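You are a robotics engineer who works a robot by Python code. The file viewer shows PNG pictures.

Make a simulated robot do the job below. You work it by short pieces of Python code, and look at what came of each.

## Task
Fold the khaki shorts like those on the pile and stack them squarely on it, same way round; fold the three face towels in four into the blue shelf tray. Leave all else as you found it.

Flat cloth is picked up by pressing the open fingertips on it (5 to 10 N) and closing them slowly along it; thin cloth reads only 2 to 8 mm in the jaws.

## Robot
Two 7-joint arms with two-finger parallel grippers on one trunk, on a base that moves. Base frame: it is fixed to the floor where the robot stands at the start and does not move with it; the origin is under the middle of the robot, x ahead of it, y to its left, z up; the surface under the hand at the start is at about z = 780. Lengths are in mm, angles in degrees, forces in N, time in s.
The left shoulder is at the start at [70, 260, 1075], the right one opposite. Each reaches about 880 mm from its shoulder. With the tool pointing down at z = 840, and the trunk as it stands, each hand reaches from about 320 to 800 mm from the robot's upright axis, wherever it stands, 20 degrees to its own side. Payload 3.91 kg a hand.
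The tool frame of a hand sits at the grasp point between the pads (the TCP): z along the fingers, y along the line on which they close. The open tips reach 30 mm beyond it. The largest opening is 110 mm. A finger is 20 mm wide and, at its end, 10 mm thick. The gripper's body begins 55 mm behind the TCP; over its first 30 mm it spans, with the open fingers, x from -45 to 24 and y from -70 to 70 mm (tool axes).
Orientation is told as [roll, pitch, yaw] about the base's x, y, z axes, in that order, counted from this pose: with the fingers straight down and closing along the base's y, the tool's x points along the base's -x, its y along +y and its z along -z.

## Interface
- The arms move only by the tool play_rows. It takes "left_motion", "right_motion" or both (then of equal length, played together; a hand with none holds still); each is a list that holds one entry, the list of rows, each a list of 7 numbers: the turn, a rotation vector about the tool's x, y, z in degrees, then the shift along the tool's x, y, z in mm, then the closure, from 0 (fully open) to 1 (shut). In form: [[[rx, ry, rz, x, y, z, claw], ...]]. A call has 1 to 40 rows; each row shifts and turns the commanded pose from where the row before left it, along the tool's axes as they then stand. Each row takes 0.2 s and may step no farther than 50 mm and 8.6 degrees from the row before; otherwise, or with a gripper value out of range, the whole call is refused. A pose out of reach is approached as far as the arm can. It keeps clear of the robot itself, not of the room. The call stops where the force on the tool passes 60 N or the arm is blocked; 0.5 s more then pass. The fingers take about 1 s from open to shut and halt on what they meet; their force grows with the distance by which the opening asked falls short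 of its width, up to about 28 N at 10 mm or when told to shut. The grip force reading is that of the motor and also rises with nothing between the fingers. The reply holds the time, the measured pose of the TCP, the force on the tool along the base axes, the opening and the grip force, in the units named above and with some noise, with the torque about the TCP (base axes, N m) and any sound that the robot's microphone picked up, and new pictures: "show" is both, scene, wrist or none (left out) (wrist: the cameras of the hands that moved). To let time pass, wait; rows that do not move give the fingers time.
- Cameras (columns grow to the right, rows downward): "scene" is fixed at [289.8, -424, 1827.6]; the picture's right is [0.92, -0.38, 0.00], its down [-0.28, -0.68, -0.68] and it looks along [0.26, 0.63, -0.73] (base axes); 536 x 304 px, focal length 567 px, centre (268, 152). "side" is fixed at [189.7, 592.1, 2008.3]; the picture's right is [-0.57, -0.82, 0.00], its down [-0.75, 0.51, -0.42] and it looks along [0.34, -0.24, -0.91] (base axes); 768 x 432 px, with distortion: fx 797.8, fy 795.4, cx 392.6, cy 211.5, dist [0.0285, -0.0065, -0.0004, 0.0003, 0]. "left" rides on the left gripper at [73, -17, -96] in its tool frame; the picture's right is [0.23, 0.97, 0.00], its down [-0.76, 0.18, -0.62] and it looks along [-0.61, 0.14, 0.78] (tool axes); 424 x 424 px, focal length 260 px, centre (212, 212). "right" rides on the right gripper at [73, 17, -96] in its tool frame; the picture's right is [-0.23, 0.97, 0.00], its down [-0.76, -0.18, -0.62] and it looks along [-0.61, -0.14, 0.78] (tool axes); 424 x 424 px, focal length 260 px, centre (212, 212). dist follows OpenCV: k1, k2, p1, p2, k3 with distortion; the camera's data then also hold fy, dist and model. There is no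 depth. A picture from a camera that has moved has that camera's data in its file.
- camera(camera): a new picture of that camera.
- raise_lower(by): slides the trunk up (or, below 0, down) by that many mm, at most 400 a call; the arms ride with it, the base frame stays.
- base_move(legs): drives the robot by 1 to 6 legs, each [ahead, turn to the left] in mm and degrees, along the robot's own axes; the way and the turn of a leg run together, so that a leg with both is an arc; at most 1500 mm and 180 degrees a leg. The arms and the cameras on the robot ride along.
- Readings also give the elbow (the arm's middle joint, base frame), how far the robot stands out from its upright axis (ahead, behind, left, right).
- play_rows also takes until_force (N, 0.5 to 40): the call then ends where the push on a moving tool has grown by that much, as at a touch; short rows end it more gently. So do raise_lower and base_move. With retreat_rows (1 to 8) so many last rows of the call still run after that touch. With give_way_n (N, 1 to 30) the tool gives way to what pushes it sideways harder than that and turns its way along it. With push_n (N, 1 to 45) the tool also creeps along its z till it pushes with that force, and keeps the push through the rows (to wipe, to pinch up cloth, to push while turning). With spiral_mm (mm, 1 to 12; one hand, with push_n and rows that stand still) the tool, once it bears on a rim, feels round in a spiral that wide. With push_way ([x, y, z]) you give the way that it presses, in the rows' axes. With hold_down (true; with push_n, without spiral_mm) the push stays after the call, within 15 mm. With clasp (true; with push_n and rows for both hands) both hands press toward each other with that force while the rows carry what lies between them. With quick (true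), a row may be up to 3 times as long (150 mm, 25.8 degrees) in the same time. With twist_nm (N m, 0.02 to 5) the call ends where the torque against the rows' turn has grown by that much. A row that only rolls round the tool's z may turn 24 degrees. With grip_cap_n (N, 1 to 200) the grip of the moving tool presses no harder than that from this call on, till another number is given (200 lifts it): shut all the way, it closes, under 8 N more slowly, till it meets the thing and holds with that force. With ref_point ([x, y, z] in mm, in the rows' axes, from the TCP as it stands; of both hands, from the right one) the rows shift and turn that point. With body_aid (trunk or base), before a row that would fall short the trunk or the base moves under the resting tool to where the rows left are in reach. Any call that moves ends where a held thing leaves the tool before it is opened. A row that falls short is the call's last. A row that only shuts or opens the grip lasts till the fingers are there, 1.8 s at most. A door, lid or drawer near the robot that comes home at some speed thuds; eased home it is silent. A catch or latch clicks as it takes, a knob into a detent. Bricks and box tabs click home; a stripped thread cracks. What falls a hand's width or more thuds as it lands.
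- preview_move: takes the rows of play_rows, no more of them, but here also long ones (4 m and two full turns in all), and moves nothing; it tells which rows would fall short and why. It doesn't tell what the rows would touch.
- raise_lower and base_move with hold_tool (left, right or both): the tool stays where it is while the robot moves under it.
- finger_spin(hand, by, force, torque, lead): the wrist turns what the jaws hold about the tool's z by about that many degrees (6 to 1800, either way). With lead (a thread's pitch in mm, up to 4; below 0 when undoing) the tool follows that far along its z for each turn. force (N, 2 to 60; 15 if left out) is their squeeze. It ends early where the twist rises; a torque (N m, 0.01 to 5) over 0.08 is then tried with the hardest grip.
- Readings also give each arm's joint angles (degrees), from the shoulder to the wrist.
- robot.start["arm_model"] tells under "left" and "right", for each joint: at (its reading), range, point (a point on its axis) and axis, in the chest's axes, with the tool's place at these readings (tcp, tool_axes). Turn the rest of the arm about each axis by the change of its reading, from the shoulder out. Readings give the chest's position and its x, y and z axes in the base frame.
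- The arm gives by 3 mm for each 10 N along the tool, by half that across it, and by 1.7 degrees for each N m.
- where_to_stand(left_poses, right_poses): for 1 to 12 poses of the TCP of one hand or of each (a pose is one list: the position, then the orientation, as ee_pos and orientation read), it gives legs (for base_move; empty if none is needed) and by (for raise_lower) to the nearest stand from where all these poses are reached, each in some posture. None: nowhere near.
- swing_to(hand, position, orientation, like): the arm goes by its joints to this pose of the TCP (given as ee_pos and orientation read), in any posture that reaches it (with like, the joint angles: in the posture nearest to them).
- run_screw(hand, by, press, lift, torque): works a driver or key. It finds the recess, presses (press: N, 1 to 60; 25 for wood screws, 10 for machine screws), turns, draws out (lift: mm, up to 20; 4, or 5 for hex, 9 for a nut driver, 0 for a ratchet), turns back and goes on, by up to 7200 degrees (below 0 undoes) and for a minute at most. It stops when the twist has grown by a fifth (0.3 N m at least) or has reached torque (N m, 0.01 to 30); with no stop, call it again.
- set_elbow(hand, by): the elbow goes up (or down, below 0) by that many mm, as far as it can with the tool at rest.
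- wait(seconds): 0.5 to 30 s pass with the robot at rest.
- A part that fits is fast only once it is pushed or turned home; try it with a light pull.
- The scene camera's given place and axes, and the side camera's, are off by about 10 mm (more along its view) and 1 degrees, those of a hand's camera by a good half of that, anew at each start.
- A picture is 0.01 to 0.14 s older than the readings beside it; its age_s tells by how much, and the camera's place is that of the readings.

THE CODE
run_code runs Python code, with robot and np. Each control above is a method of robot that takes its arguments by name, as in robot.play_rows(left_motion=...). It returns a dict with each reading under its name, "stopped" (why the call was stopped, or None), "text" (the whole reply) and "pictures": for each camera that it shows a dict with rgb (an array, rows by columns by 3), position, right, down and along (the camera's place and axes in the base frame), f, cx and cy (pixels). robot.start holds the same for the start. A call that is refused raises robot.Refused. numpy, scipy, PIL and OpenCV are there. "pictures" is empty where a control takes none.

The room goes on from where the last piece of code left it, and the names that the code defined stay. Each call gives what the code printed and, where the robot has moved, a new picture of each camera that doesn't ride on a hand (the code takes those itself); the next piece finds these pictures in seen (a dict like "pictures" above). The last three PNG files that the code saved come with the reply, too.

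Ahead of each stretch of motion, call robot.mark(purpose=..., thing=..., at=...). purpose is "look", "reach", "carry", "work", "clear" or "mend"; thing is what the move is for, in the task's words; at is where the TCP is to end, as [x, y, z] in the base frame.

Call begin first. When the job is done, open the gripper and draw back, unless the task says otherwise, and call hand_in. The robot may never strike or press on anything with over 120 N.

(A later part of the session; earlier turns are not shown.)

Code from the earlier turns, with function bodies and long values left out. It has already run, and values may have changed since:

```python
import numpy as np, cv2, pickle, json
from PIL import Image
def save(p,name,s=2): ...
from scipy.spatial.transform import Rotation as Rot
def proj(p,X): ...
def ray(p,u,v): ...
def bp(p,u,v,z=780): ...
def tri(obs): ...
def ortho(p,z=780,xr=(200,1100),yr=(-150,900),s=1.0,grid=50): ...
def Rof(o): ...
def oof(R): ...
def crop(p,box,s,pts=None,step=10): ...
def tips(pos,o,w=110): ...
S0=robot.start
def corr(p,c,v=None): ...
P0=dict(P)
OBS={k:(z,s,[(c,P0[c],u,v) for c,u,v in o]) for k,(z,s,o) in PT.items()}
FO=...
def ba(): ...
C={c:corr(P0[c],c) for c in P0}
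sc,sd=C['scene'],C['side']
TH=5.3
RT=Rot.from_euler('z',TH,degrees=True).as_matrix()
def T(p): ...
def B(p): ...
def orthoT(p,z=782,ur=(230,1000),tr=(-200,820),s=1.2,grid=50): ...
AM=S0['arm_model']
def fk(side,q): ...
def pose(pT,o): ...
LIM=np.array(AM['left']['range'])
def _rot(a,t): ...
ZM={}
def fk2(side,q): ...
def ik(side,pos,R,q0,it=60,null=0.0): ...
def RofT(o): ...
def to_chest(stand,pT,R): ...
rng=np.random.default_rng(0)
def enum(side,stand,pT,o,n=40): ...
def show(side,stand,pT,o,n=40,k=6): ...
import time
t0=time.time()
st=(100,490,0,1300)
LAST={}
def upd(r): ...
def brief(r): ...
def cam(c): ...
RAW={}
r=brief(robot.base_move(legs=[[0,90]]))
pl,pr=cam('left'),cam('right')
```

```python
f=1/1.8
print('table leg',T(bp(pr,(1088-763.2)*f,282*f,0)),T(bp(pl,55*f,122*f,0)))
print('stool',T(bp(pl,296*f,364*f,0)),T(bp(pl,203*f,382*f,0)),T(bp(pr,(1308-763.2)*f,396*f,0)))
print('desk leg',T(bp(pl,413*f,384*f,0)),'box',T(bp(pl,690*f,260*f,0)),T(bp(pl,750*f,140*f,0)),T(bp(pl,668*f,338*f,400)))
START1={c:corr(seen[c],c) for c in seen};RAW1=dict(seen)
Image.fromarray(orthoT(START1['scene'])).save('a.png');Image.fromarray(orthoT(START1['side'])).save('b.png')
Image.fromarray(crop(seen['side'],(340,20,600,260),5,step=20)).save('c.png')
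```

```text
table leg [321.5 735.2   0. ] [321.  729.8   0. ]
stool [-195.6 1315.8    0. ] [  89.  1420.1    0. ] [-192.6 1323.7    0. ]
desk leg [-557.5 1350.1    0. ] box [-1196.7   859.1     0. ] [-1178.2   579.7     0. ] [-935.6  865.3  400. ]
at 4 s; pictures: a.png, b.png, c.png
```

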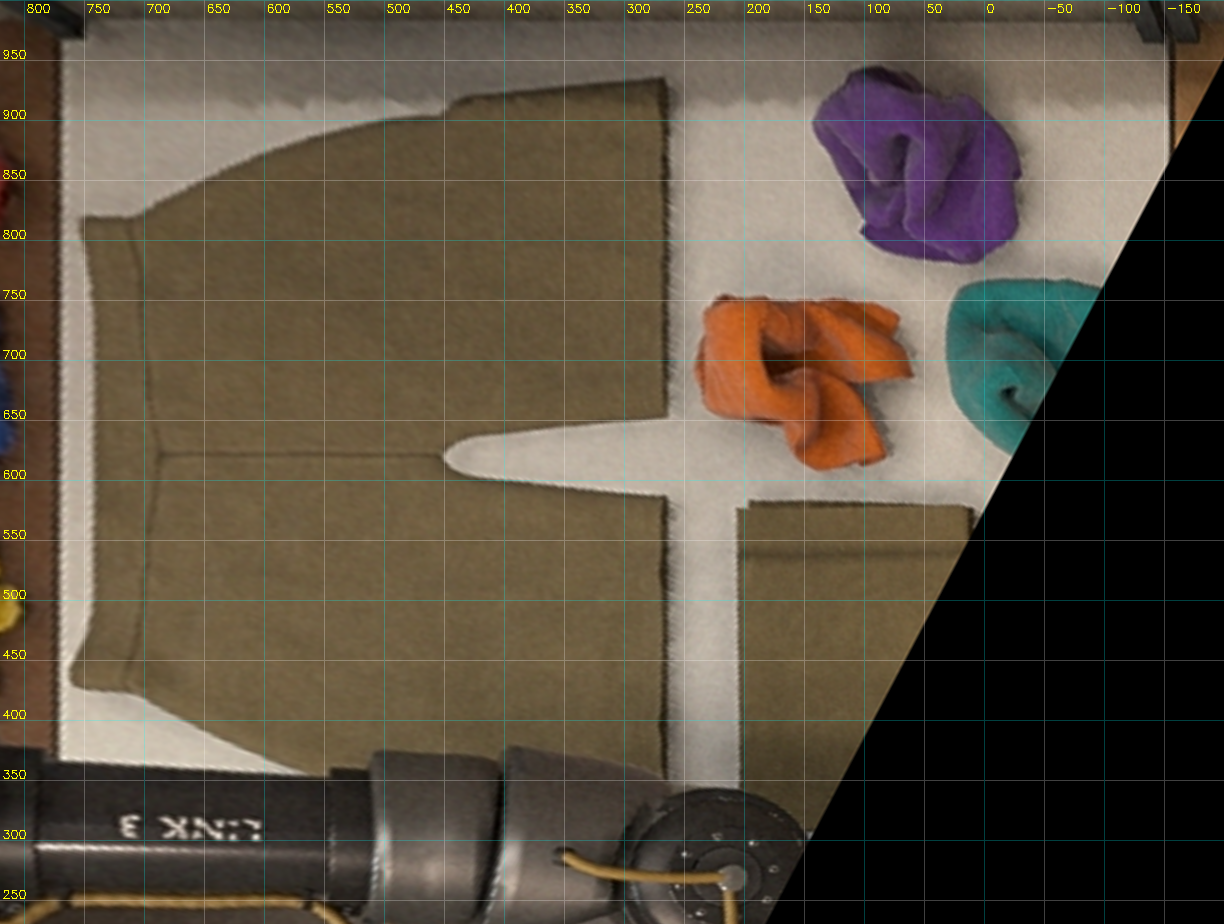

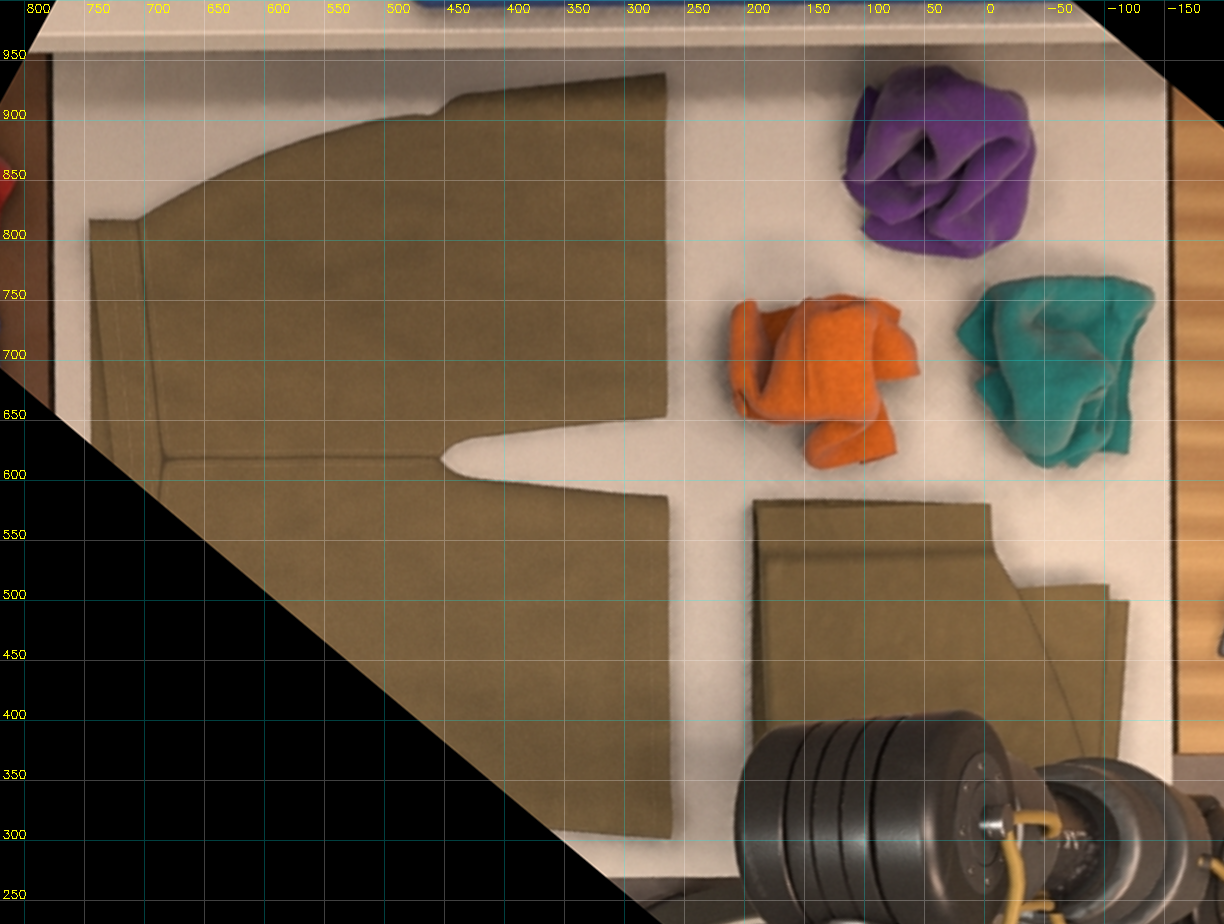

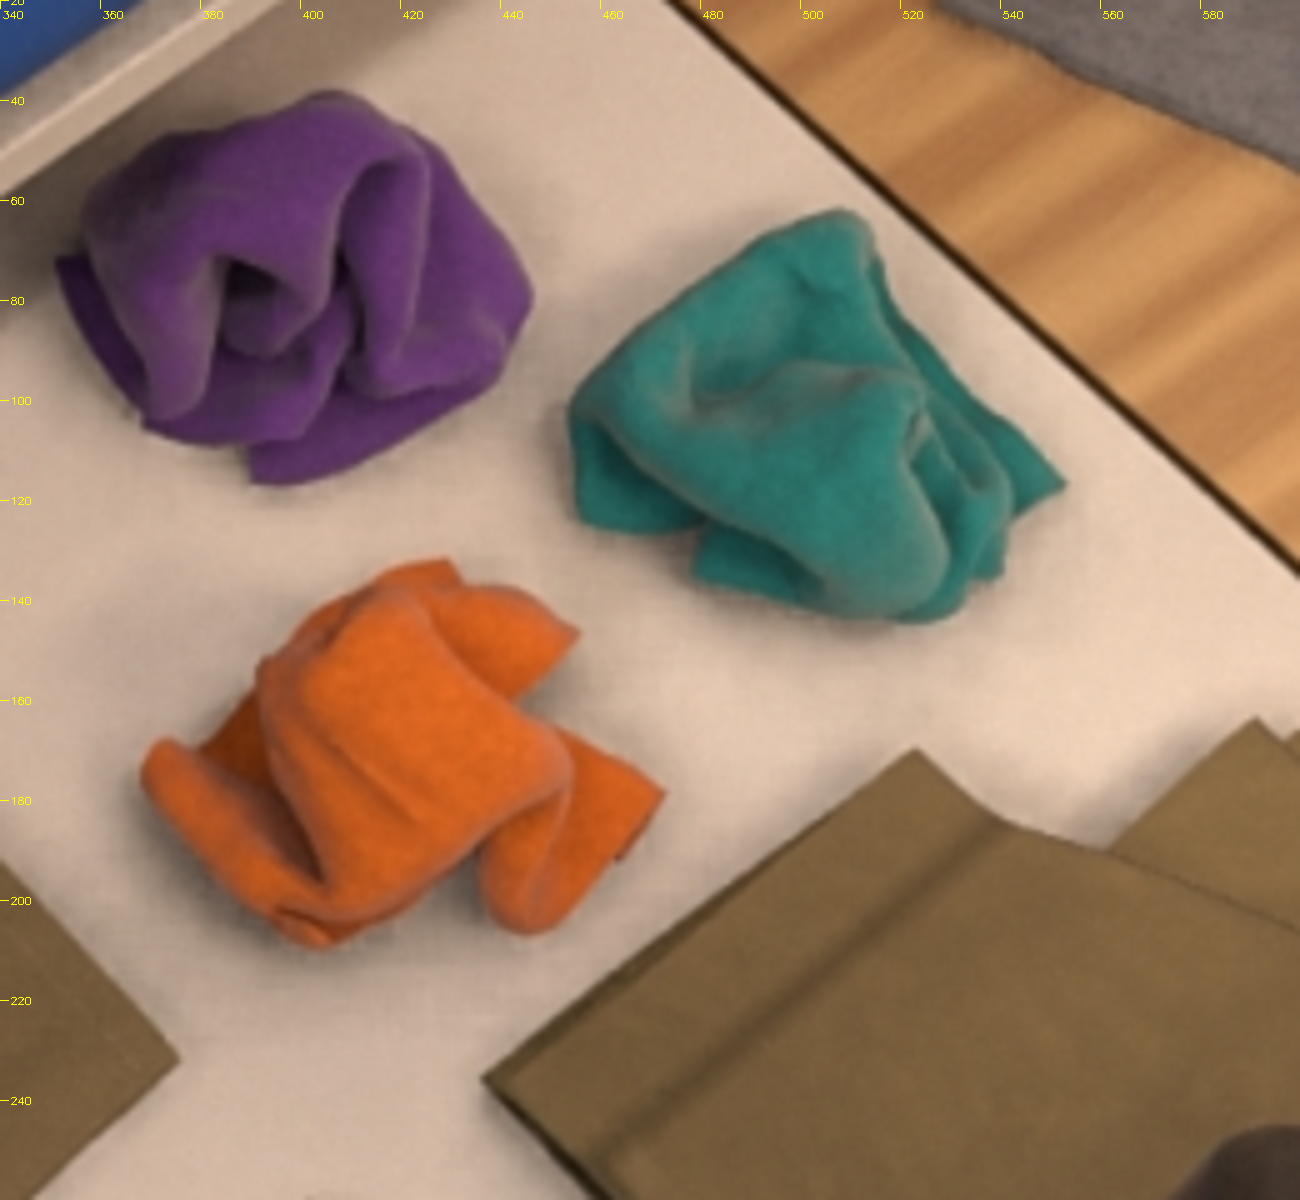

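```python
r=brief(robot.raise_lower(by=165))
r=brief(robot.base_move(legs=[[485,4],[0,-78]]))
pl,pr=cam('left'),cam('right')
save(np.hstack([pl['rgb'],pr['rgb']]),'hands.png',1.8)
```

```text
t=6.9 stop=None
 left: T[-351.8  527.2 1202.1] o[ 0.   0.  84.1] F[ 0.1  0.  -0.1] w=110.0 g=0.0 q=[ 146.   41. -139.  100.  -78.   37.  135.] el=[-465.  305. 1474.]
 right: T[  29.5  315.7 1216.3] o[ 0.   0.  84.2] F[-0.1  0.3  0.1] w=110.0 g=0.1 q=[ 135.    3.  -86.  119.  -69.   41. -144.] el=[ 282.  311. 1508.]
 base T[ 6.8 -1.2] h=83.9 chest z=1239.6
t=13.6 stop=None
 left: T[ 457.5  968.4 1202.7] o[0.  0.  8.5] F[ 0.1  0.3 -0.2] w=110.0 g=0.0 q=[ 146.   41. -138.  100.  -78.   37.  135.] el=[ 215. 1023. 1474.]
 right: T[ 347.9  546.4 1216.5] o[0.  0.  8.6] F[ 0.  -0.2  0.1] w=110.0 g=0.1 q=[ 135.    3.  -86.  119.  -69.   41. -144.] el=[ 407.  302. 1508.]
 base T[ 33. 494.] h=8.6 chest z=1239.6
at 14 s; pictures: scene, side, hands.png
```

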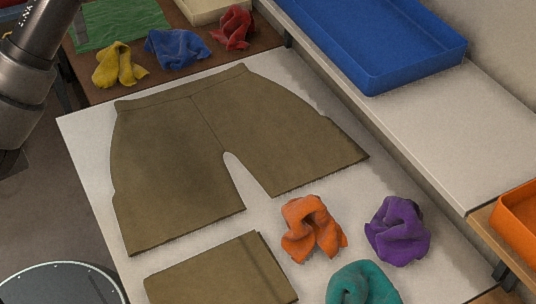

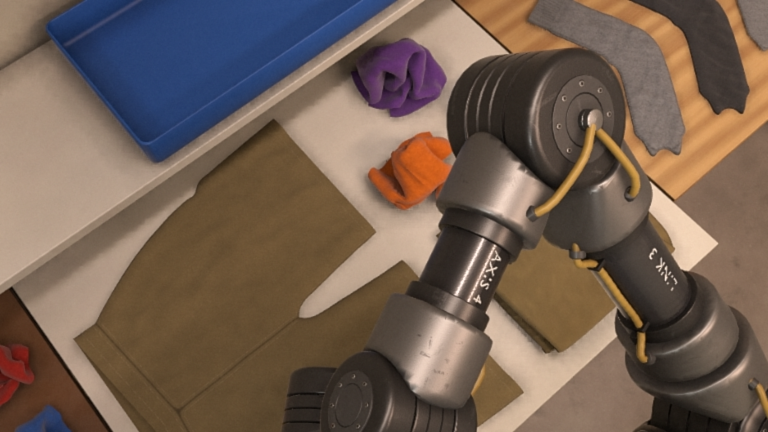

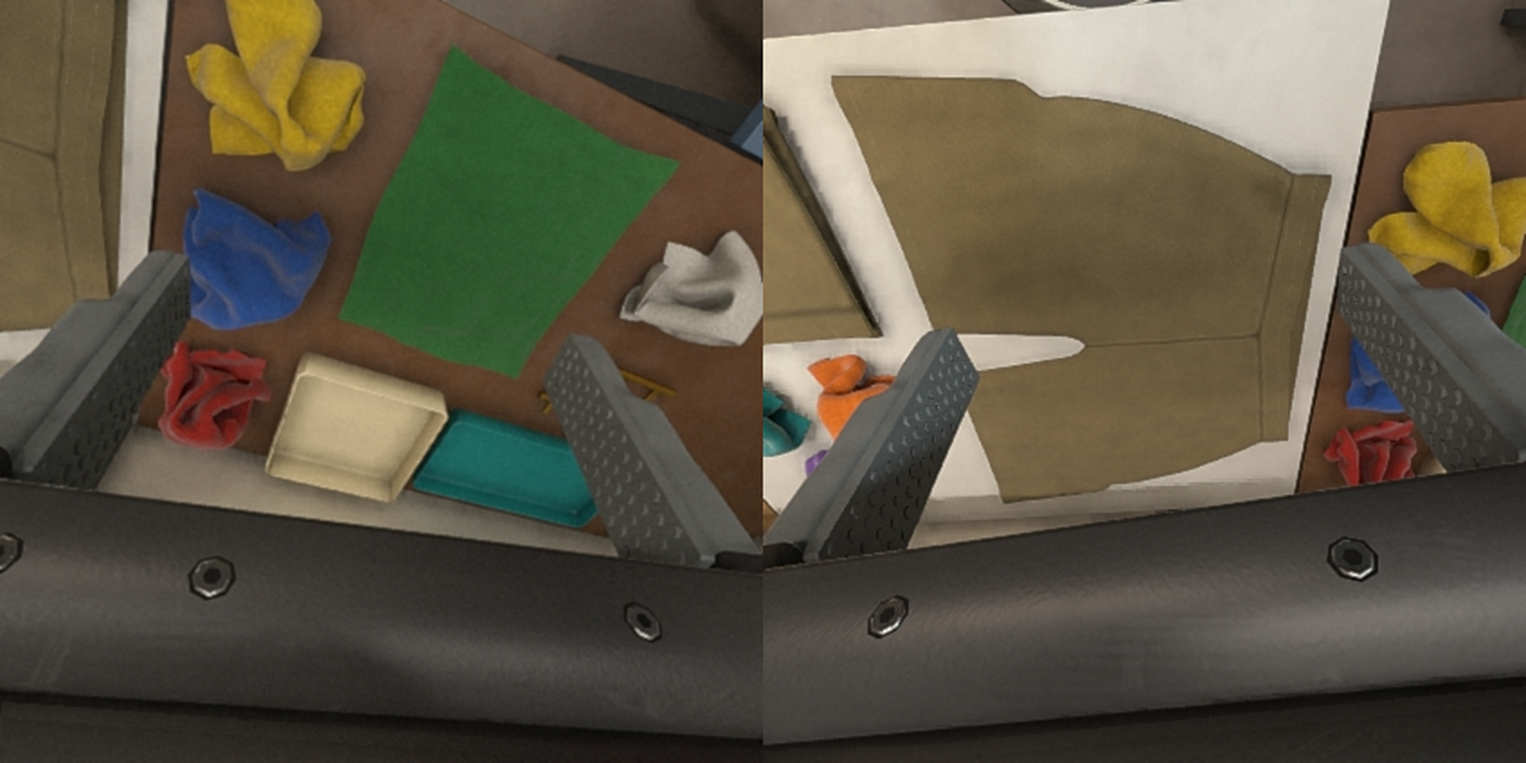

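```python
Image.fromarray(orthoT(pr)).save('a.png')
Image.fromarray(crop(seen['scene'],(0,120,140,304),6,step=20)).save('b.png')
for z in (950,1000,1050,1100): print(z,T(bp(sc,28,170,z)),T(bp(sc,0,179,z)))
print(T(bp(sc,0,285,330)),T(bp(sc,0,304,330)))
```

```text
950 [180.1 449.3 950. ] [124.9 451.1 950. ]
1000 [ 183.8  398.4 1000. ] [ 131.8  400.1 1000. ]
1050 [ 187.6  347.5 1050. ] [ 138.6  349.1 1050. ]
1100 [ 191.4  296.6 1100. ] [ 145.5  298.1 1100. ]
[-38.2 662.9 330. ] [-49.9 599.8 330. ]
at 14 s; pictures: a.png, b.png
```

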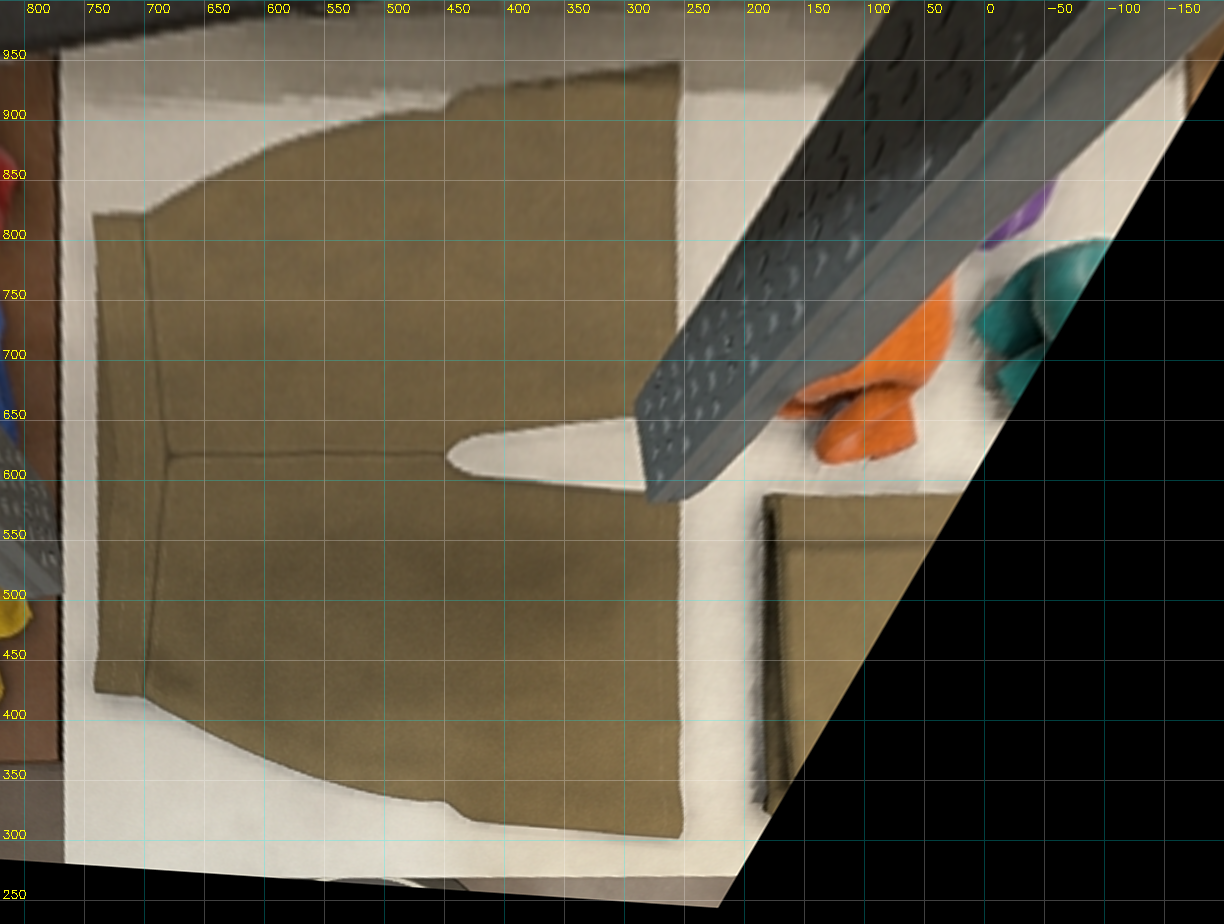

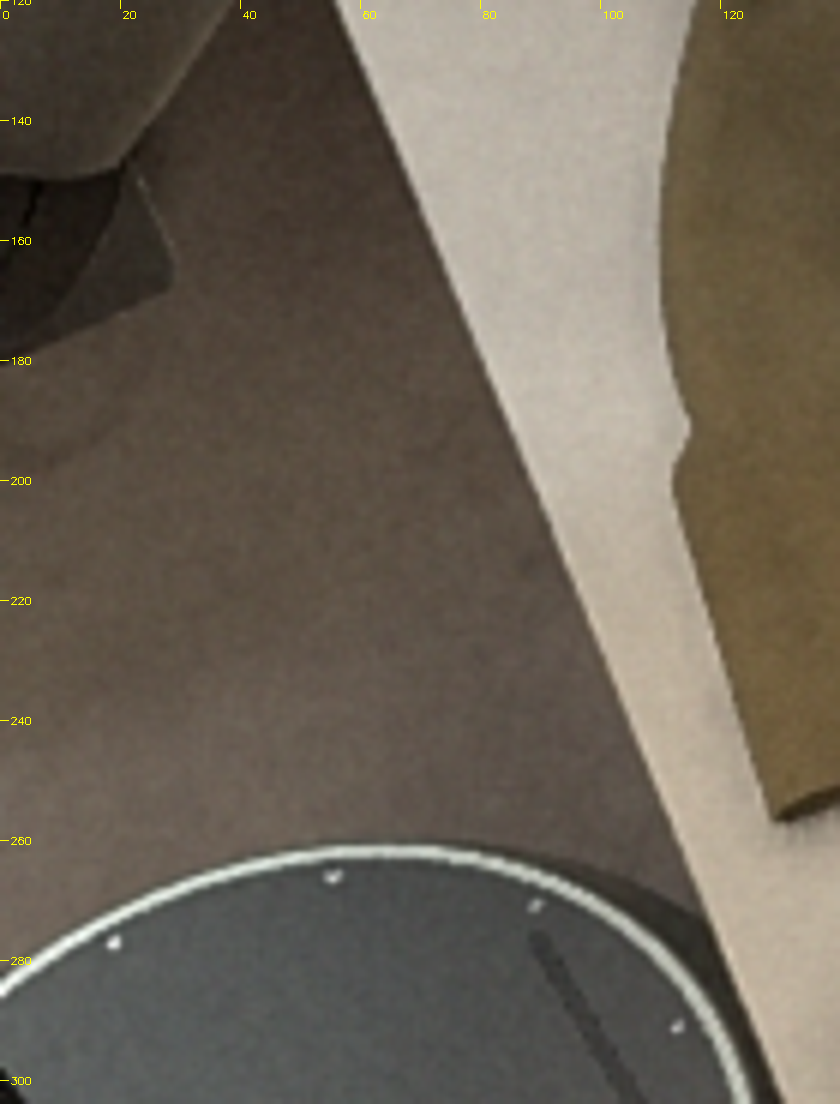

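```python
pr1=RAW['right'];g=lambda x,y:((x-763.2)/1.8,y/1.8)
def addobs(n,c,p,u,v,z=784,s=3):
    if n not in OBS: OBS[n]=(z,s,[])
    OBS[n][2].append((c,p,u,v))
for n,(x,y) in dict(farwaist=(1287,439),farhem=(1002,502),crotch=(1085,346),fly=(1258,336),nearhem=(831,76),nearwaist=(1332,176)).items(): addobs(n,'right',pr1,*g(x,y))
addobs('nearhem','scene',P0['scene'],129.3,256.5);addobs('nearhem','side',P0['side'],522.5,392.5);addobs('nearwaist','scene',P0['scene'],114,101.3)
addobs('farin','side',P0['side'],340+180/5,20+1060/5)
for n in ['farwaist','farhem','crotch','fly','nearhem','nearwaist','farin','nearin','notch']: OBS[n]=(784,5,OBS[n][2])
X=ba()
for n in X: print(n,T(X[n]))
sc,sd=corr(P0['scene'],'scene'),corr(P0['side'],'side')
st=(112,506,8.6,1240)
show('right',st,[900,295,812],[0,-25,0]);show('left',st,[785,712,812],[0,-25,0])
```

```text
scene [ -0.9  -3.9 -12.   -0.3   0.6  -0.6]
side [-0.7 -2.5 -4.4 -0.7  0.1  0.2]
left [-0.8 -4.4  4.1 -0.5  0.1  0.3]
right [-2.1 -1.2  6.7  0.2  1.1 -0.3]
tip [1.7 1.5] rms 0.75826028110099 4.93023213732755
crotch [618.9 453.1 782.4]
farhem [934.3 266.3 787.4]
farin [653.7 265.2 781.5]
nearin [585.2 264.1 785.5]
farwaist [812.6 743.7 790.3]
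tabNR [ 274.8 -155.4  780. ]
pileWR [574.5   7.1 804.1]
pileH1 [508.8 -91.1 801.8]
pileH2 [ 497.1 -110.5  795.8]
pileNL [310.3 183.6 807.2]
pileNR [312.2 -81.2 803.3]
pileWL [572.2 192.8 802.4]
pileWL2 [583.3 192.4 783. ]
fly [615.8 680.6 786.8]
notch [912.5 453.  779.3]
nearhem [303.3 264.  786.8]
nearwaist [422.8 743.8 791. ]
right (112, 506, 8.6, 1240) [900, 295, 812] [0, -25, 0] 18
   q [ 45.   4.   3.  49.   4. -69.   1.] elbow [509. 278. 995.] w1 [742. 294. 979.]
   q [ 46.  -0.   8.  47.  18. -67. -17.] elbow [ 512.  301. 1001.] w1 [745. 315. 983.]
   q [ 50.  14. -16.  43. -34. -61.  47.] elbow [ 530.  221. 1025.] w1 [762. 245. 999.]
   q [ 56.  -9.  35.  38.  45. -50. -58.] elbow [ 538.  347. 1053.] w1 [ 770.  345. 1017.]
   q [ 69.  20. -76.  34. -50. -22. 100.] elbow [ 575.  211. 1114.] w1 [ 794.  267. 1052.]
   q [  85.   14. -147.   45.  -26.   11.  154.] elbow [ 595.  241. 1184.] w1 [ 776.  301. 1048.]
left (112, 506, 8.6, 1240) [785, 712, 812] [0, -25, 0] 17
   q [ 37.  -9. -14.  63.   6. -75.   2.] elbow [397. 747. 960.] w1 [628. 714. 970.]
   q [ 38. -16.  -7.  59.  33. -71. -28.] elbow [403. 705. 973.] w1 [635. 677. 980.]
   q [ 42. -23.   5.  55.  47. -63. -50.] elbow [416. 670. 998.] w1 [650. 659. 998.]
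   q [ 49.   4. -35.  55. -48. -62.  69.] elbow [ 439.  829. 1010.] w1 [ 667.  776. 1006.]
   q [ 56.   7. -53.  52. -55. -50.  88.] elbow [ 460.  847. 1047.] w1 [ 681.  772. 1028.]
   q [ 64.   9. -71.  52. -56. -38. 103.] elbow [ 478.  854. 1082.] w1 [ 688.  758. 1044.]
at 14 s; pictures: none, as the robot has not moved
```

```python
def stand():
    x,y,h=LAST['robot x, y, heading'];p=T([x,y,0]);return (p[0],p[1],h-TH,LAST['chest position'][2])
def ikT(side,pT,o,q0,st=None,null=0.1):
    st=st or stand();p,R,Rz=to_chest(st,pT,Rof(o) if np.size(o)==3 else o)
    q,e,P_=ik(side,p,R,q0,null=null);return q,e,P_@Rz.T+[st[0],st[1],st[3]]
def fkT(side,q,st=None):
    st=st or stand();Rz=Rot.from_euler('z',st[2],degrees=True).as_matrix();t,R,P_,A_=fk2(side,q);o=np.array([st[0],st[1],st[3]])
    return Rz@t+o,Rz@R,P_@Rz.T+o
QB=[20,0,0,90,0,-85,0]
for side,p in(('right',[680,295,950]),('left',[620,712,950])):
    q,e,P_=ikT(side,p,[0,-35,0],QB);print(side,q,e,P_[3])
    q0=np.array(LAST[side+'_joint angles'])
    for s in np.linspace(0,1,7):
        t,R,P_=fkT(side,q0+(q-q0)*s);print('  ',t.round(),R[:,2].round(2),P_[3].round())
```

```text
right [ 25.4   6.4  -4.  109.1   4.3 -99.8   7.8] 0.004469781693228908 [334.2 235.9 912.9]
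   [ 346.  544. 1217.] [-0. -0. -1.] [ 405.  299. 1508.]
   [ 311.  665. 1241.] [-0.2  0.6 -0.8] [ 472.  304. 1417.]
   [ 332.  730. 1342.] [-0.2  0.9 -0.3] [ 510.  303. 1310.]
   [ 461.  706. 1423.] [0.1 1.  0.2] [ 515.  295. 1196.]
   [ 639.  596. 1375.] [0.7 0.7 0.3] [ 486.  281. 1084.]
   [ 739.  441. 1185.] [ 0.9  0.3 -0.2] [424. 261. 987.]
   [680. 295. 950.] [ 0.6 -0.  -0.8] [334. 236. 913.]
left [ 27.9  -2.5 -18.  105.3   1.9 -98.    8.6] 0.004265440410906795 [267.4 766.1 919.7]
   [ 454.  966. 1203.] [-0. -0. -1.] [ 212. 1020. 1474.]
   [ 577.  832. 1147.] [ 0.3 -0.1 -0.9] [ 306.  989. 1423.]
   [ 636.  649. 1124.] [ 0.5 -0.4 -0.8] [ 377.  953. 1336.]
   [ 652.  520. 1160.] [ 0.7 -0.6 -0.4] [ 411.  912. 1226.]
   [ 677.  516. 1195.] [ 0.9 -0.5 -0.1] [ 404.  867. 1110.]
   [ 694.  613. 1126.] [ 0.9 -0.1 -0.3] [ 354.  818. 1002.]
   [620. 712. 950.] [ 0.6  0.  -0.8] [267. 766. 920.]
at 14 s; pictures: none, as the robot has not moved
```

```python
def oB(o):
    R=Rof(o) if np.size(o)==3 else o
    return list(map(float,oof(RT@R)))
def fl(p): return [round(float(a),1) for a in p]
def swing(side,pT,o,like=None):
    kw=dict(hand=side,position=fl(B(pT)),orientation=oB(o))
    if like is not None: kw['like']=fl(like)
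    try: return brief(robot.swing_to(**kw))
    except robot.Refused as e: print('REFUSED',e)
q,e,P_=ikT('right',[620,295,980],[0,-40,0],QB);print(q,e,P_[3])
robot.mark(purpose='reach',thing='khaki shorts, far hem corner',at=fl(B([900,295,812])))
r=swing('right',[620,295,980],[0,-40,0],q)
```

```text
[  19.6    9.3   -6.8  125.     3.4 -104.8   12.8] 0.0071829835467999556 [302.6 213.4 897.6]
t=19.1 stop=None
 left: T[ 457.6  968.7 1202.6] o[0.  0.  8.5] F[ 0.   0.3 -0.3] w=110.0 g=0.1 q=[ 146.   41. -138.  100.  -78.   37.  135.] el=[ 214. 1024. 1474.]
 right: T[620.3 295.2 979.7] o[  0.2 -40.   -0.1] F[0.8 0.5 0.8] w=110.0 g=0.1 q=[  32.   32.  -44.  125.   54. -107.    3.] el=[362.  96. 970.]
 base T[ 33. 494.] h=8.6 chest z=1239.4
at 19 s; pictures: scene, side
```

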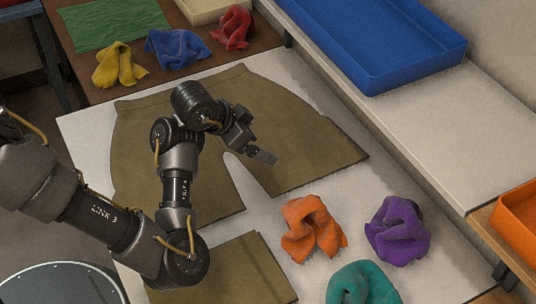

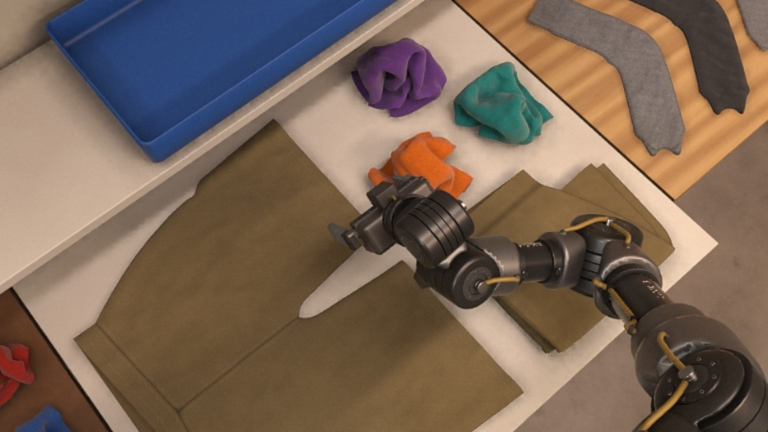

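```python
q,e,P_=ikT('left',[600,712,950],[0,-35,0],QB);print(q,e,P_[3])
robot.mark(purpose='reach',thing='khaki shorts, far waist corner',at=fl(B([785,712,812])))
r=swing('left',[600,712,950],[0,-35,0],q)
if r and not r['stopped']:
    r=brief(robot.base_move(legs=[[76,0]]))
pl,pr=cam('left'),cam('right')
save(np.hstack([pl['rgb'],pr['rgb']]),'hands.png',1.8)
```

```text
[  25.7   -1.7  -18.6  109.5    1.5 -100.     9.5] 0.004901445144048167 [254.5 769.3 911.7]
t=23.7 stop=None
 left: T[600.1 712.4 949.7] o[ -0.  -34.8   0. ] F[-0.1  0.  -0.2] w=110.0 g=0.1 q=[  28.    4.  -30.  109.   24. -101.   -1.] el=[266. 804. 920.]
 right: T[620.1 295.1 979.7] o[  0.1 -40.    0. ] F[0.8 0.7 0.6] w=110.0 g=0.1 q=[  32.   32.  -44.  125.   54. -106.    3.] el=[362.  96. 971.]
 base T[ 33. 494.] h=8.6 chest z=1239.7
t=25.4 stop=None
 left: T[674.  722.  951.2] o[  0.2 -35.   -0.2] F[-0.4  0.4 -0.2] w=110.0 g=0.1 q=[  29.    4.  -30.  109.   24. -101.   -1.] el=[342. 816. 921.]
 right: T[693.3 305.2 980.8] o[  0.1 -40.1  -0.1] F[0.6 0.6 0.4] w=110.0 g=0.0 q=[  32.   32.  -44.  125.   54. -106.    3.] el=[436. 106. 971.]
 base T[113.1 508.5] h=8.4 chest z=1239.8
at 25 s; pictures: scene, side, hands.png
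```

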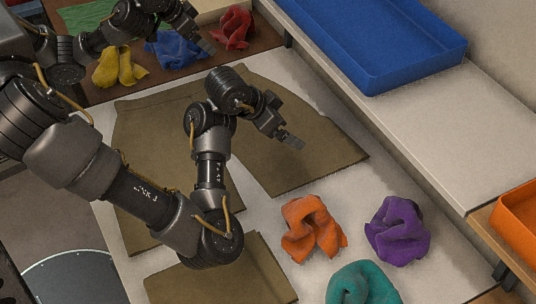

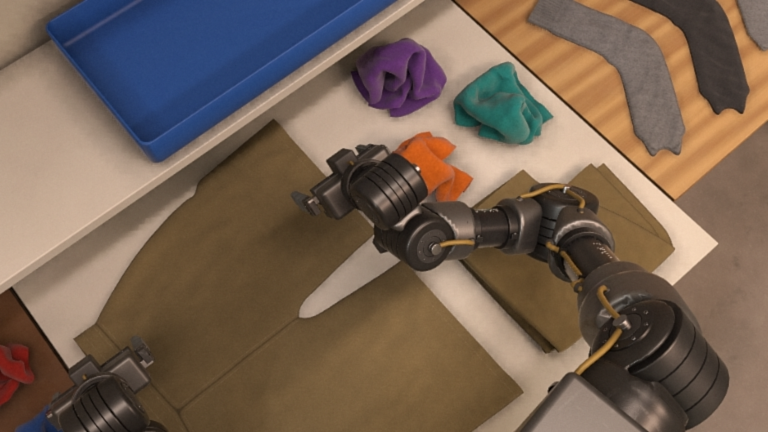

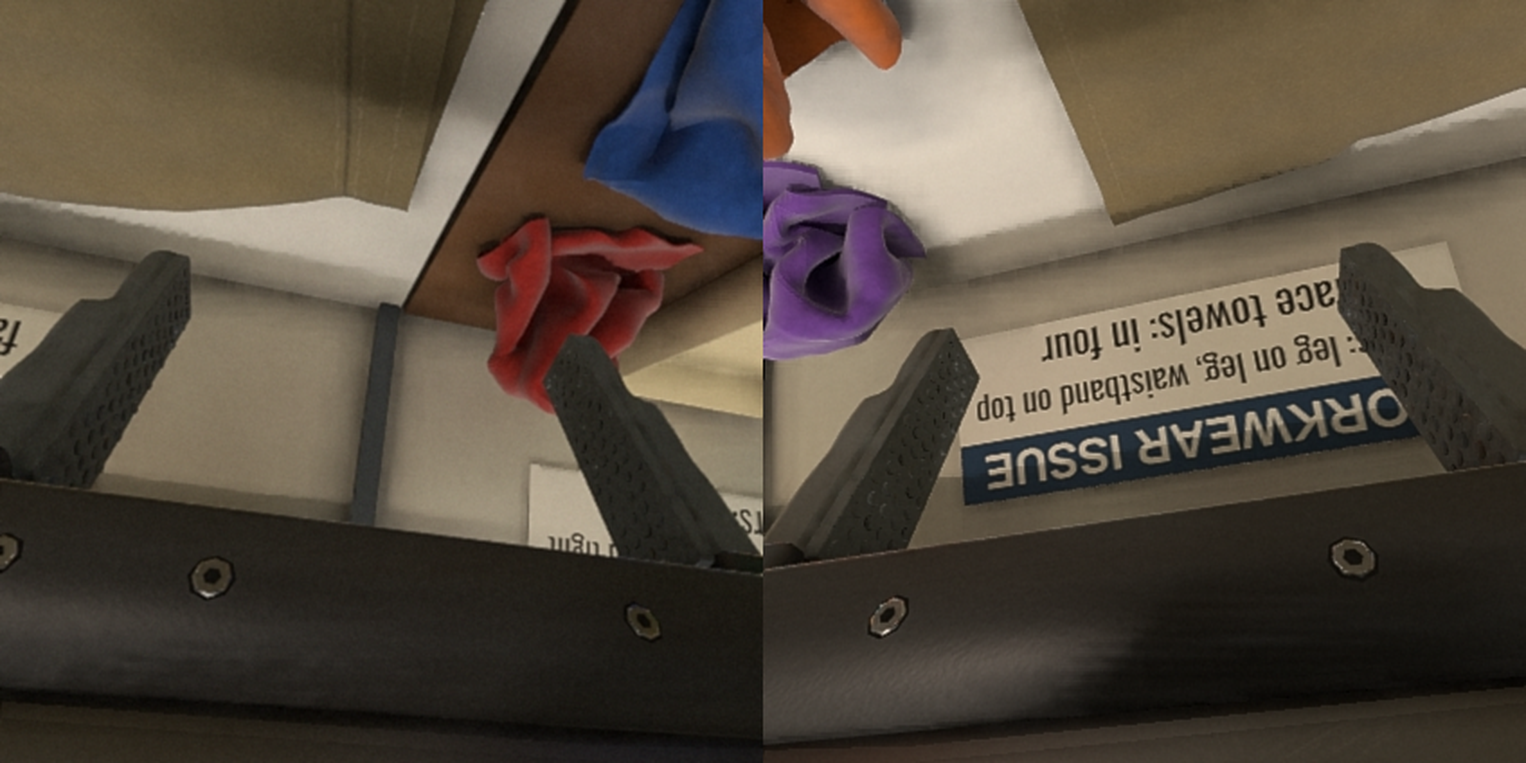

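```python
def tipsnow(h): return tips(LAST[h+'_ee_pos'],LAST[h+'_orientation'],LAST[h+'_width']+3)
def around(p,X,half=25,s=8,pts=None):
    uv=proj(p,X)[0];u,v=int(uv[0]),int(uv[1]);return crop(p,(u-half,v-half,u+half,v+half),s,None if pts is None else proj(p,pts)[0])
S2={c:dict(seen[c]) for c in seen};S2['left']=RAW['left'];S2['right']=RAW['right'];L2=dict(LAST)
ims=[]
for c in('scene','side'):
    p=corr(S2[c],c);row=[]
    for h in('left','right'):
        tp=tipsnow(h)
        for k in(0,4): row.append(around(p,tp[k:k+4].mean(0),20,9,tp[k:k+4]))
    ims.append(np.hstack(row))
Image.fromarray(np.vstack(ims)).save('a.png')
Image.fromarray(np.hstack([around(pl,X['farwaist'],40,8,[X['farwaist']]),around(pr,X['farhem'],40,8,[X['farhem']])])).save('b.png')
```

```text
at 25 s; pictures: a.png, b.png
```

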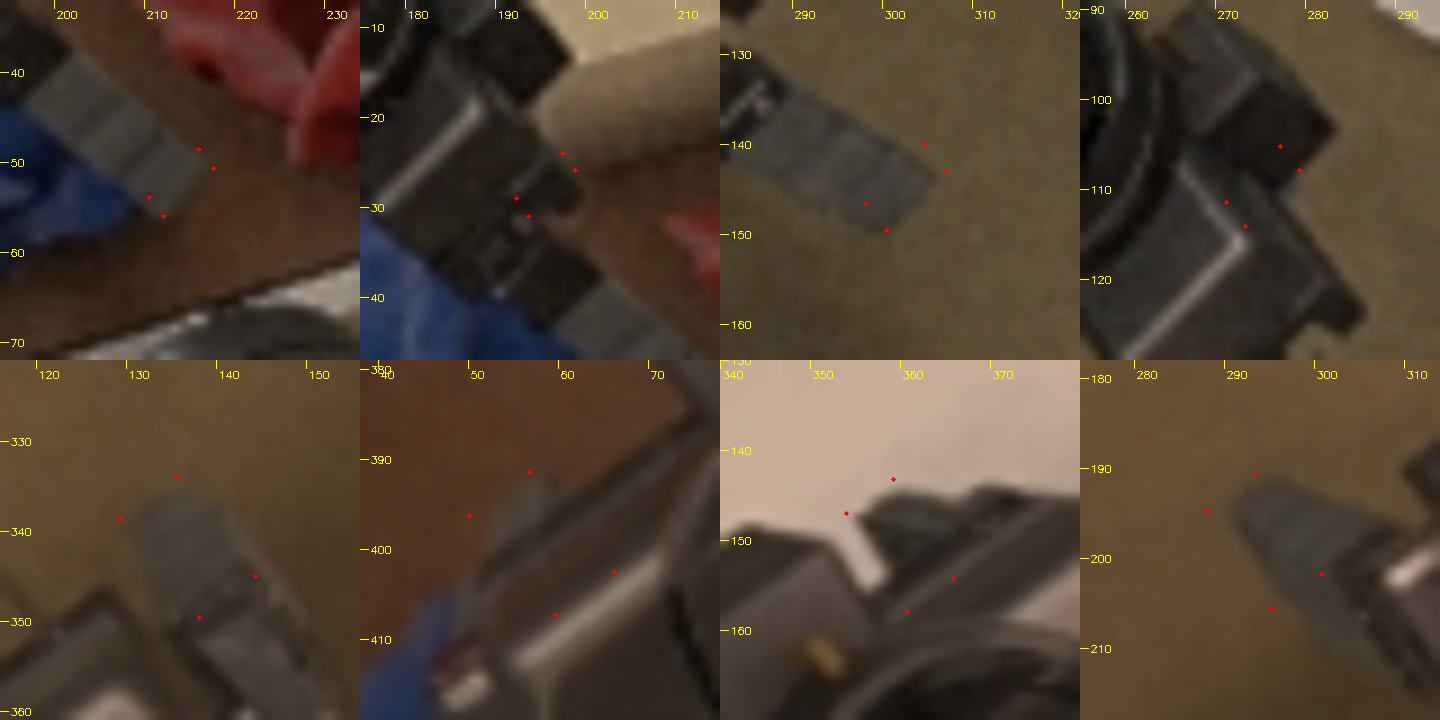

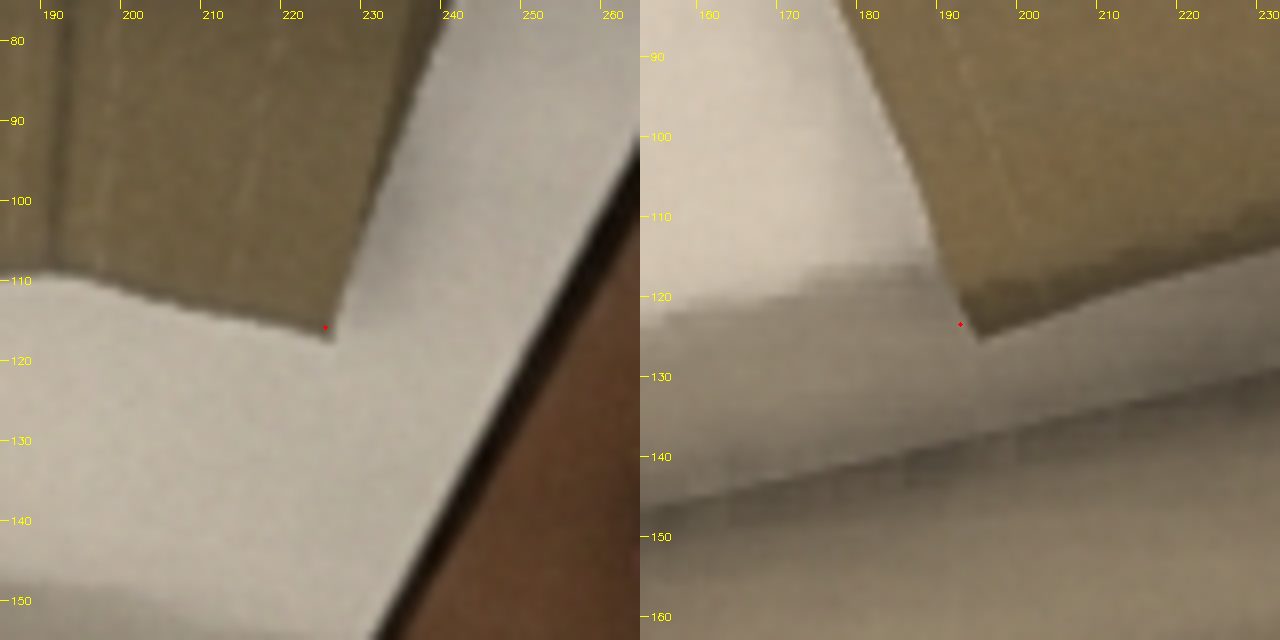

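```python
addobs('farwaist','left',S2['left'],226.6,117.8);addobs('farhem','right',S2['right'],195.2,125.8)
lp,lo,rp,ro=L2['left_ee_pos'],L2['left_orientation'],L2['right_ee_pos'],L2['right_orientation']
FO+=[('scene',S2['scene'],lp,lo,110,0,-1,8,213.8,53.8,1),('scene',S2['scene'],rp,ro,110,0,-1,8,303,147,1),('side',S2['side'],rp,ro,110,-1,1,4,292.5,193,1.5),('side',S2['side'],lp,lo,110,-1,-1,4,133.5,336.3,1.5)]
X=ba()
for n in ['farwaist','farhem','nearwaist','nearhem','crotch']: print(n,T(X[n]))
sc,sd=corr(P0['scene'],'scene'),corr(P0['side'],'side')
from scipy.interpolate import PchipInterpolator
from scipy.spatial.transform import Slerp
CLAW={'left':0.0,'right':0.0}
def cur(h): return T(LAST[h+'_ee_pos']),RT.T@Rof(LAST[h+'_orientation'])
def asR(o): return Rof(o) if np.size(o)==3 else np.array(o)
def W2C(w): return float(np.clip(1-w/110,0,1))
def tcp_for(tip,R,dz=31): return np.array(tip,float)-asR(R)[:,2]*dz
def traj(h,wps,start=None):
    p0,R0=start or cur(h);ps=[p0];Rs=[R0];cs=[CLAW[h]]
    for w in wps:
        ps.append(ps[-1] if w[0] is None else np.array(w[0],float));Rs.append(Rs[-1] if len(w)<2 or w[1] is None else asR(w[1]));cs.append(cs[-1] if len(w)<3 or w[2] is None else W2C(w[2]))
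    return np.array(ps),Rs,np.array(cs)
def plan(left=None,right=None,v=35,w=7,ease=True,start=None,nmin=1):
    tr={h:traj(h,x,(start or {}).get(h)) for h,x in(('left',left),('right',right)) if x}
    n=len(next(iter(tr.values()))[0]);d=np.zeros(n-1)
    for ps,Rs,cs in tr.values():
        assert len(ps)==n
        for i in range(n-1):
            d[i]=max(d[i],np.linalg.norm(ps[i+1]-ps[i])/v,np.degrees(Rot.from_matrix(Rs[i].T@Rs[i+1]).magnitude())/w,abs(cs[i+1]-cs[i])/0.25,0.05)
    k=np.concatenate([[0],np.cumsum(d)]);N=max(nmin,int(np.ceil(k[-1]))+(2 if ease else 0))
    while True:
        wt=np.ones(N)
        if ease and N>=4: wt[[0,-1]]=0.35;wt[[1,-2]]=0.75
        s=np.concatenate([[0],np.cumsum(wt)]);s=np.minimum(s/s[-1]*k[-1],k[-1])
        out={};poses={};ok=True
        for h,(ps,Rs,cs) in tr.items():
            P_=PchipInterpolator(k,ps)(s);R_=Slerp(k,Rot.from_matrix(np.array(Rs)))(s).as_matrix();C_=np.interp(s,k,cs);rows=[]
            for i in range(N):
                rv=np.degrees(Rot.from_matrix(R_[i].T@R_[i+1]).as_rotvec());dp=R_[i].T@(P_[i+1]-P_[i])
                if np.linalg.norm(rv)>8.5 or np.linalg.norm(dp)>49: ok=False
                rows.append([round(float(a),3) for a in(*rv,*dp,C_[i+1])])
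            out[h]=rows;poses[h]=(P_,R_)
        if ok: return out,poses
        N+=1
def prev(rows):
    n=len(next(iter(rows.values())))
    if n>40:
        m=int(np.ceil(n/40));r2={}
        for h,rr in rows.items():
            r2[h]=[]
            for i in range(0,n,m):
                R=np.eye(3);p=np.zeros(3)
                for x in rr[i:i+m]: p=p+R@x[3:6];R=R@Rot.from_rotvec(np.radians(x[:3])).as_matrix()
                r2[h].append([*map(float,np.degrees(Rot.from_matrix(R).as_rotvec())),*map(float,p),x[6]])
        rows=r2
    t=robot.preview_move(**{h+'_motion':[r] for h,r in rows.items()})['text'];print(n,'rows;',t);return t
def play(rows,quiet=False,**kw):
    n=len(next(iter(rows.values())))
    for i in range(0,n,40):
        r=robot.play_rows(**{h+'_motion':[x[i:i+40]] for h,x in rows.items()},**kw);upd(r)
        for h,x in rows.items(): CLAW[h]=x[i:i+40][-1][6]
        if r['stopped']: break
    return r if quiet and not r['stopped'] else brief(r)
def go(left=None,right=None,v=35,w=7,ease=True,nmin=1,quiet=False,check=True,**kw):
    rows,_=plan(left,right,v,w,ease,nmin=nmin)
    if check:
        import io,contextlib
        with contextlib.redirect_stdout(io.StringIO()): t=prev(rows)
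        if 'fall short' in t and 'row' in t.split('fall short')[1][:12]: raise RuntimeError(t)
    return play(rows,quiet,**kw)
def simq(h,poses,q0=None,st=None,every=3):
    q=np.array(q0 if q0 is not None else LAST[h+'_joint angles'],float)
    for i,(p,R) in enumerate(zip(*poses[h])):
        q,e,P_=ikT(h,p,R,q,st,null=0.05)
        if i%every==0 or e>1 or i==len(poses[h][0])-1: print('  ',h[0],i,p.round(),q.round(),'err%.0f'%e,'el',P_[3].round(),'w',P_[5].round())
    return q
CH=T(X['farhem'])[:2];CW=T(X['farwaist'])[:2]
eH=np.array([-1,1])/2**.5;eW=np.array([-1,-1])/2**.5
RH=Rof([0,-25,45]);RW=Rof([0,-25,-45])
tH=[*(CH+eH*43),812];tW=[*(CW+eW*43),812]
rows,poses=plan(left=[(tcp_for([740,715,880],RW),Rof([0,-28,-25]),70),(tcp_for(tW,RW),RW,45)],right=[(tcp_for([850,300,885],RH),Rof([0,-30,28]),70),(tcp_for(tH,RH),RH,45)])
prev(rows);simq('left',poses);simq('right',poses)
```

```text
scene [ -2.1  -3.2 -13.8  -0.2   0.6  -0.7]
side [ 0.8 -1.4 -8.4 -0.6 -0.   0.3]
left [-1.1 -4.3  2.9 -0.8  0.2  0.3]
right [-2.3 -0.7  5.3  0.1  1.2 -0.3]
tip [1.7 0.2] rms 0.7676663485496412 5.033823631609735
farwaist [814.1 745.5 792.8]
farhem [936.  267.9 790.9]
nearwaist [423.7 744.9 791.5]
nearhem [304.3 264.3 787.3]
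crotch [620.4 454.  783.2]
10 rows; left hand would fall short: row 8, 9, 10 (row 8: the arm would meet the robot's body; short by 26.0 mm and 6.0 degrees; another posture of the arm reaches the last pose; with body_aid the robot looks for a place from which the rows are in reach)
right hand would fall short: row 1, 2, 3, 4, 5, 6, 7 (row 1: the arm would meet the robot's body; short by 11.0 mm and 2.0 degrees; another posture of the arm reaches the last pose; with body_aid the robot looks for a place from which the rows are in reach)
   l 0 [674. 722. 951.] [  28.    4.  -31.  111.   24. -101.    0.] err0 el [343. 819. 920.] w [ 565.  722. 1107.]
   l 3 [696. 723. 941.] [  28.   -4.  -18.  104.   23. -100.  -21.] err0 el [350. 767. 921.] w [ 596.  740. 1102.]
   l 6 [731. 724. 908.] [ 32. -13.  -3.  89.  18. -97. -43.] err0 el [375. 720. 944.] w [ 651.  762. 1075.]
   l 9 [769. 724. 849.] [ 39. -16.  12.  68.   8. -89. -61.] err0 el [409. 713. 976.] w [ 709.  779. 1021.]
   l 10 [774. 724. 840.] [ 40. -16.  13.  64.   6. -88. -62.] err0 el [415. 716. 981.] w [ 718.  781. 1012.]
   r 0 [693. 305. 981.] [  32.   33.  -44.  126.   53. -107.    4.] err0 el [437. 104. 971.] w [ 571.  305. 1126.]
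   r 3 [763. 297. 959.] [  31.   14.  -19.  106.   62. -104.  -44.] err0 el [446. 215. 938.] w [ 654.  276. 1113.]
   r 6 [842. 291. 912.] [ 43.  -4.  13.  77.  51. -93. -80.] err0 el [495. 320. 985.] w [ 758.  246. 1077.]
   r 9 [891. 289. 849.] [ 55.  -3.  32.  45.  32. -78. -88.] err0 el [ 541.  314. 1043.] w [ 831.  233. 1021.]
   r 10 [896. 289. 840.] [ 56.  -2.  33.  40.  29. -75. -88.] err0 el [ 547.  306. 1052.] w [ 840.  232. 1012.]
at 25 s; pictures: scene, side
```

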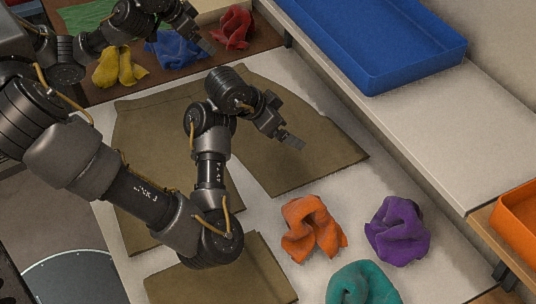

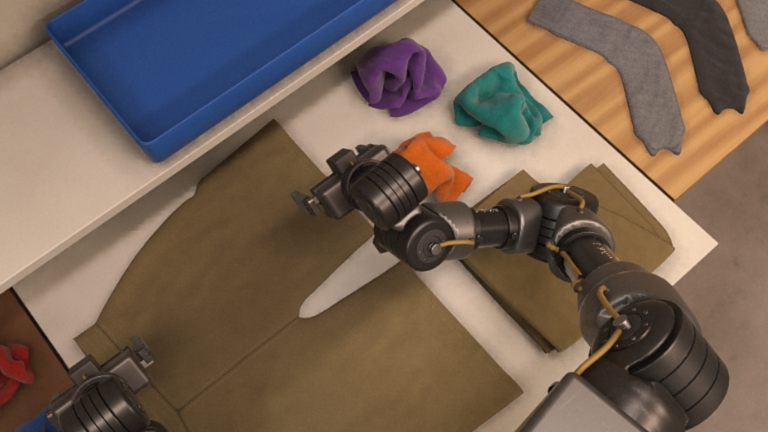

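```python
import io,contextlib,re
def pv(**kw):
    rows,poses=plan(**kw)
    with contextlib.redirect_stdout(io.StringIO()): t=prev(rows)
    return re.sub(r'; with body_aid[^)]*','',t)
for yaw in(0,-20,-35,-45):
  for tilt in(-20,-30,-40):
    R=Rof([0,tilt,yaw]);print('L',yaw,tilt,pv(left=[(tcp_for(tW[:2]+[785],R),R,45)]))
for yaw in(0,20,35,45):
  for tilt in(-25,-35):
    R=Rof([0,tilt,yaw]);print('R',yaw,tilt,pv(right=[([780,300,935],Rof([0,-40,0])),(tcp_for(tH[:2]+[785],R),R,45)]))
```

```text
L 0 -20 every row is in reach
L 0 -30 every row is in reach
L 0 -40 every row is in reach
L -20 -20 every row is in reach
L -20 -30 every row is in reach
L -20 -40 every row is in reach
L -35 -20 every row is in reach
L -35 -30 left hand would fall short: row 4, 5, 6, 7, 8 (row 4: the arm would meet the robot's body; short by 15.0 mm and 3.0 degrees; another posture of the arm reaches the last pose)
L -35 -40 left hand would fall short: row 3, 4, 5, 6, 7, 8 (row 3: the arm would meet the robot's body; short by 4.0 mm and 1.0 degrees; another posture of the arm reaches the last pose)
L -45 -20 left hand would fall short: row 6, 7, 8, 9 (row 6: the arm would meet the robot's body; short by 24.0 mm and 7.0 degrees; another posture of the arm reaches the last pose)
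L -45 -30 left hand would fall short: row 4, 5, 6, 7, 8 (row 4: the arm would meet the robot's body; short by 15.0 mm and 4.0 degrees; another posture of the arm reaches the last pose)
L -45 -40 left hand would fall short: row 4, 5, 6, 7, 8, 9 (row 4: the arm would meet the robot's body; short by 24.0 mm and 6.0 degrees; another posture of the arm reaches the last pose)
R 0 -25 every row is in reach
R 0 -35 every row is in reach
R 20 -25 every row is in reach
R 20 -35 every row is in reach
R 35 -25 every row is in reach
R 35 -35 every row is in reach
R 45 -25 every row is in reach
R 45 -35 every row is in reach
at 25 s; pictures: scene, side
```

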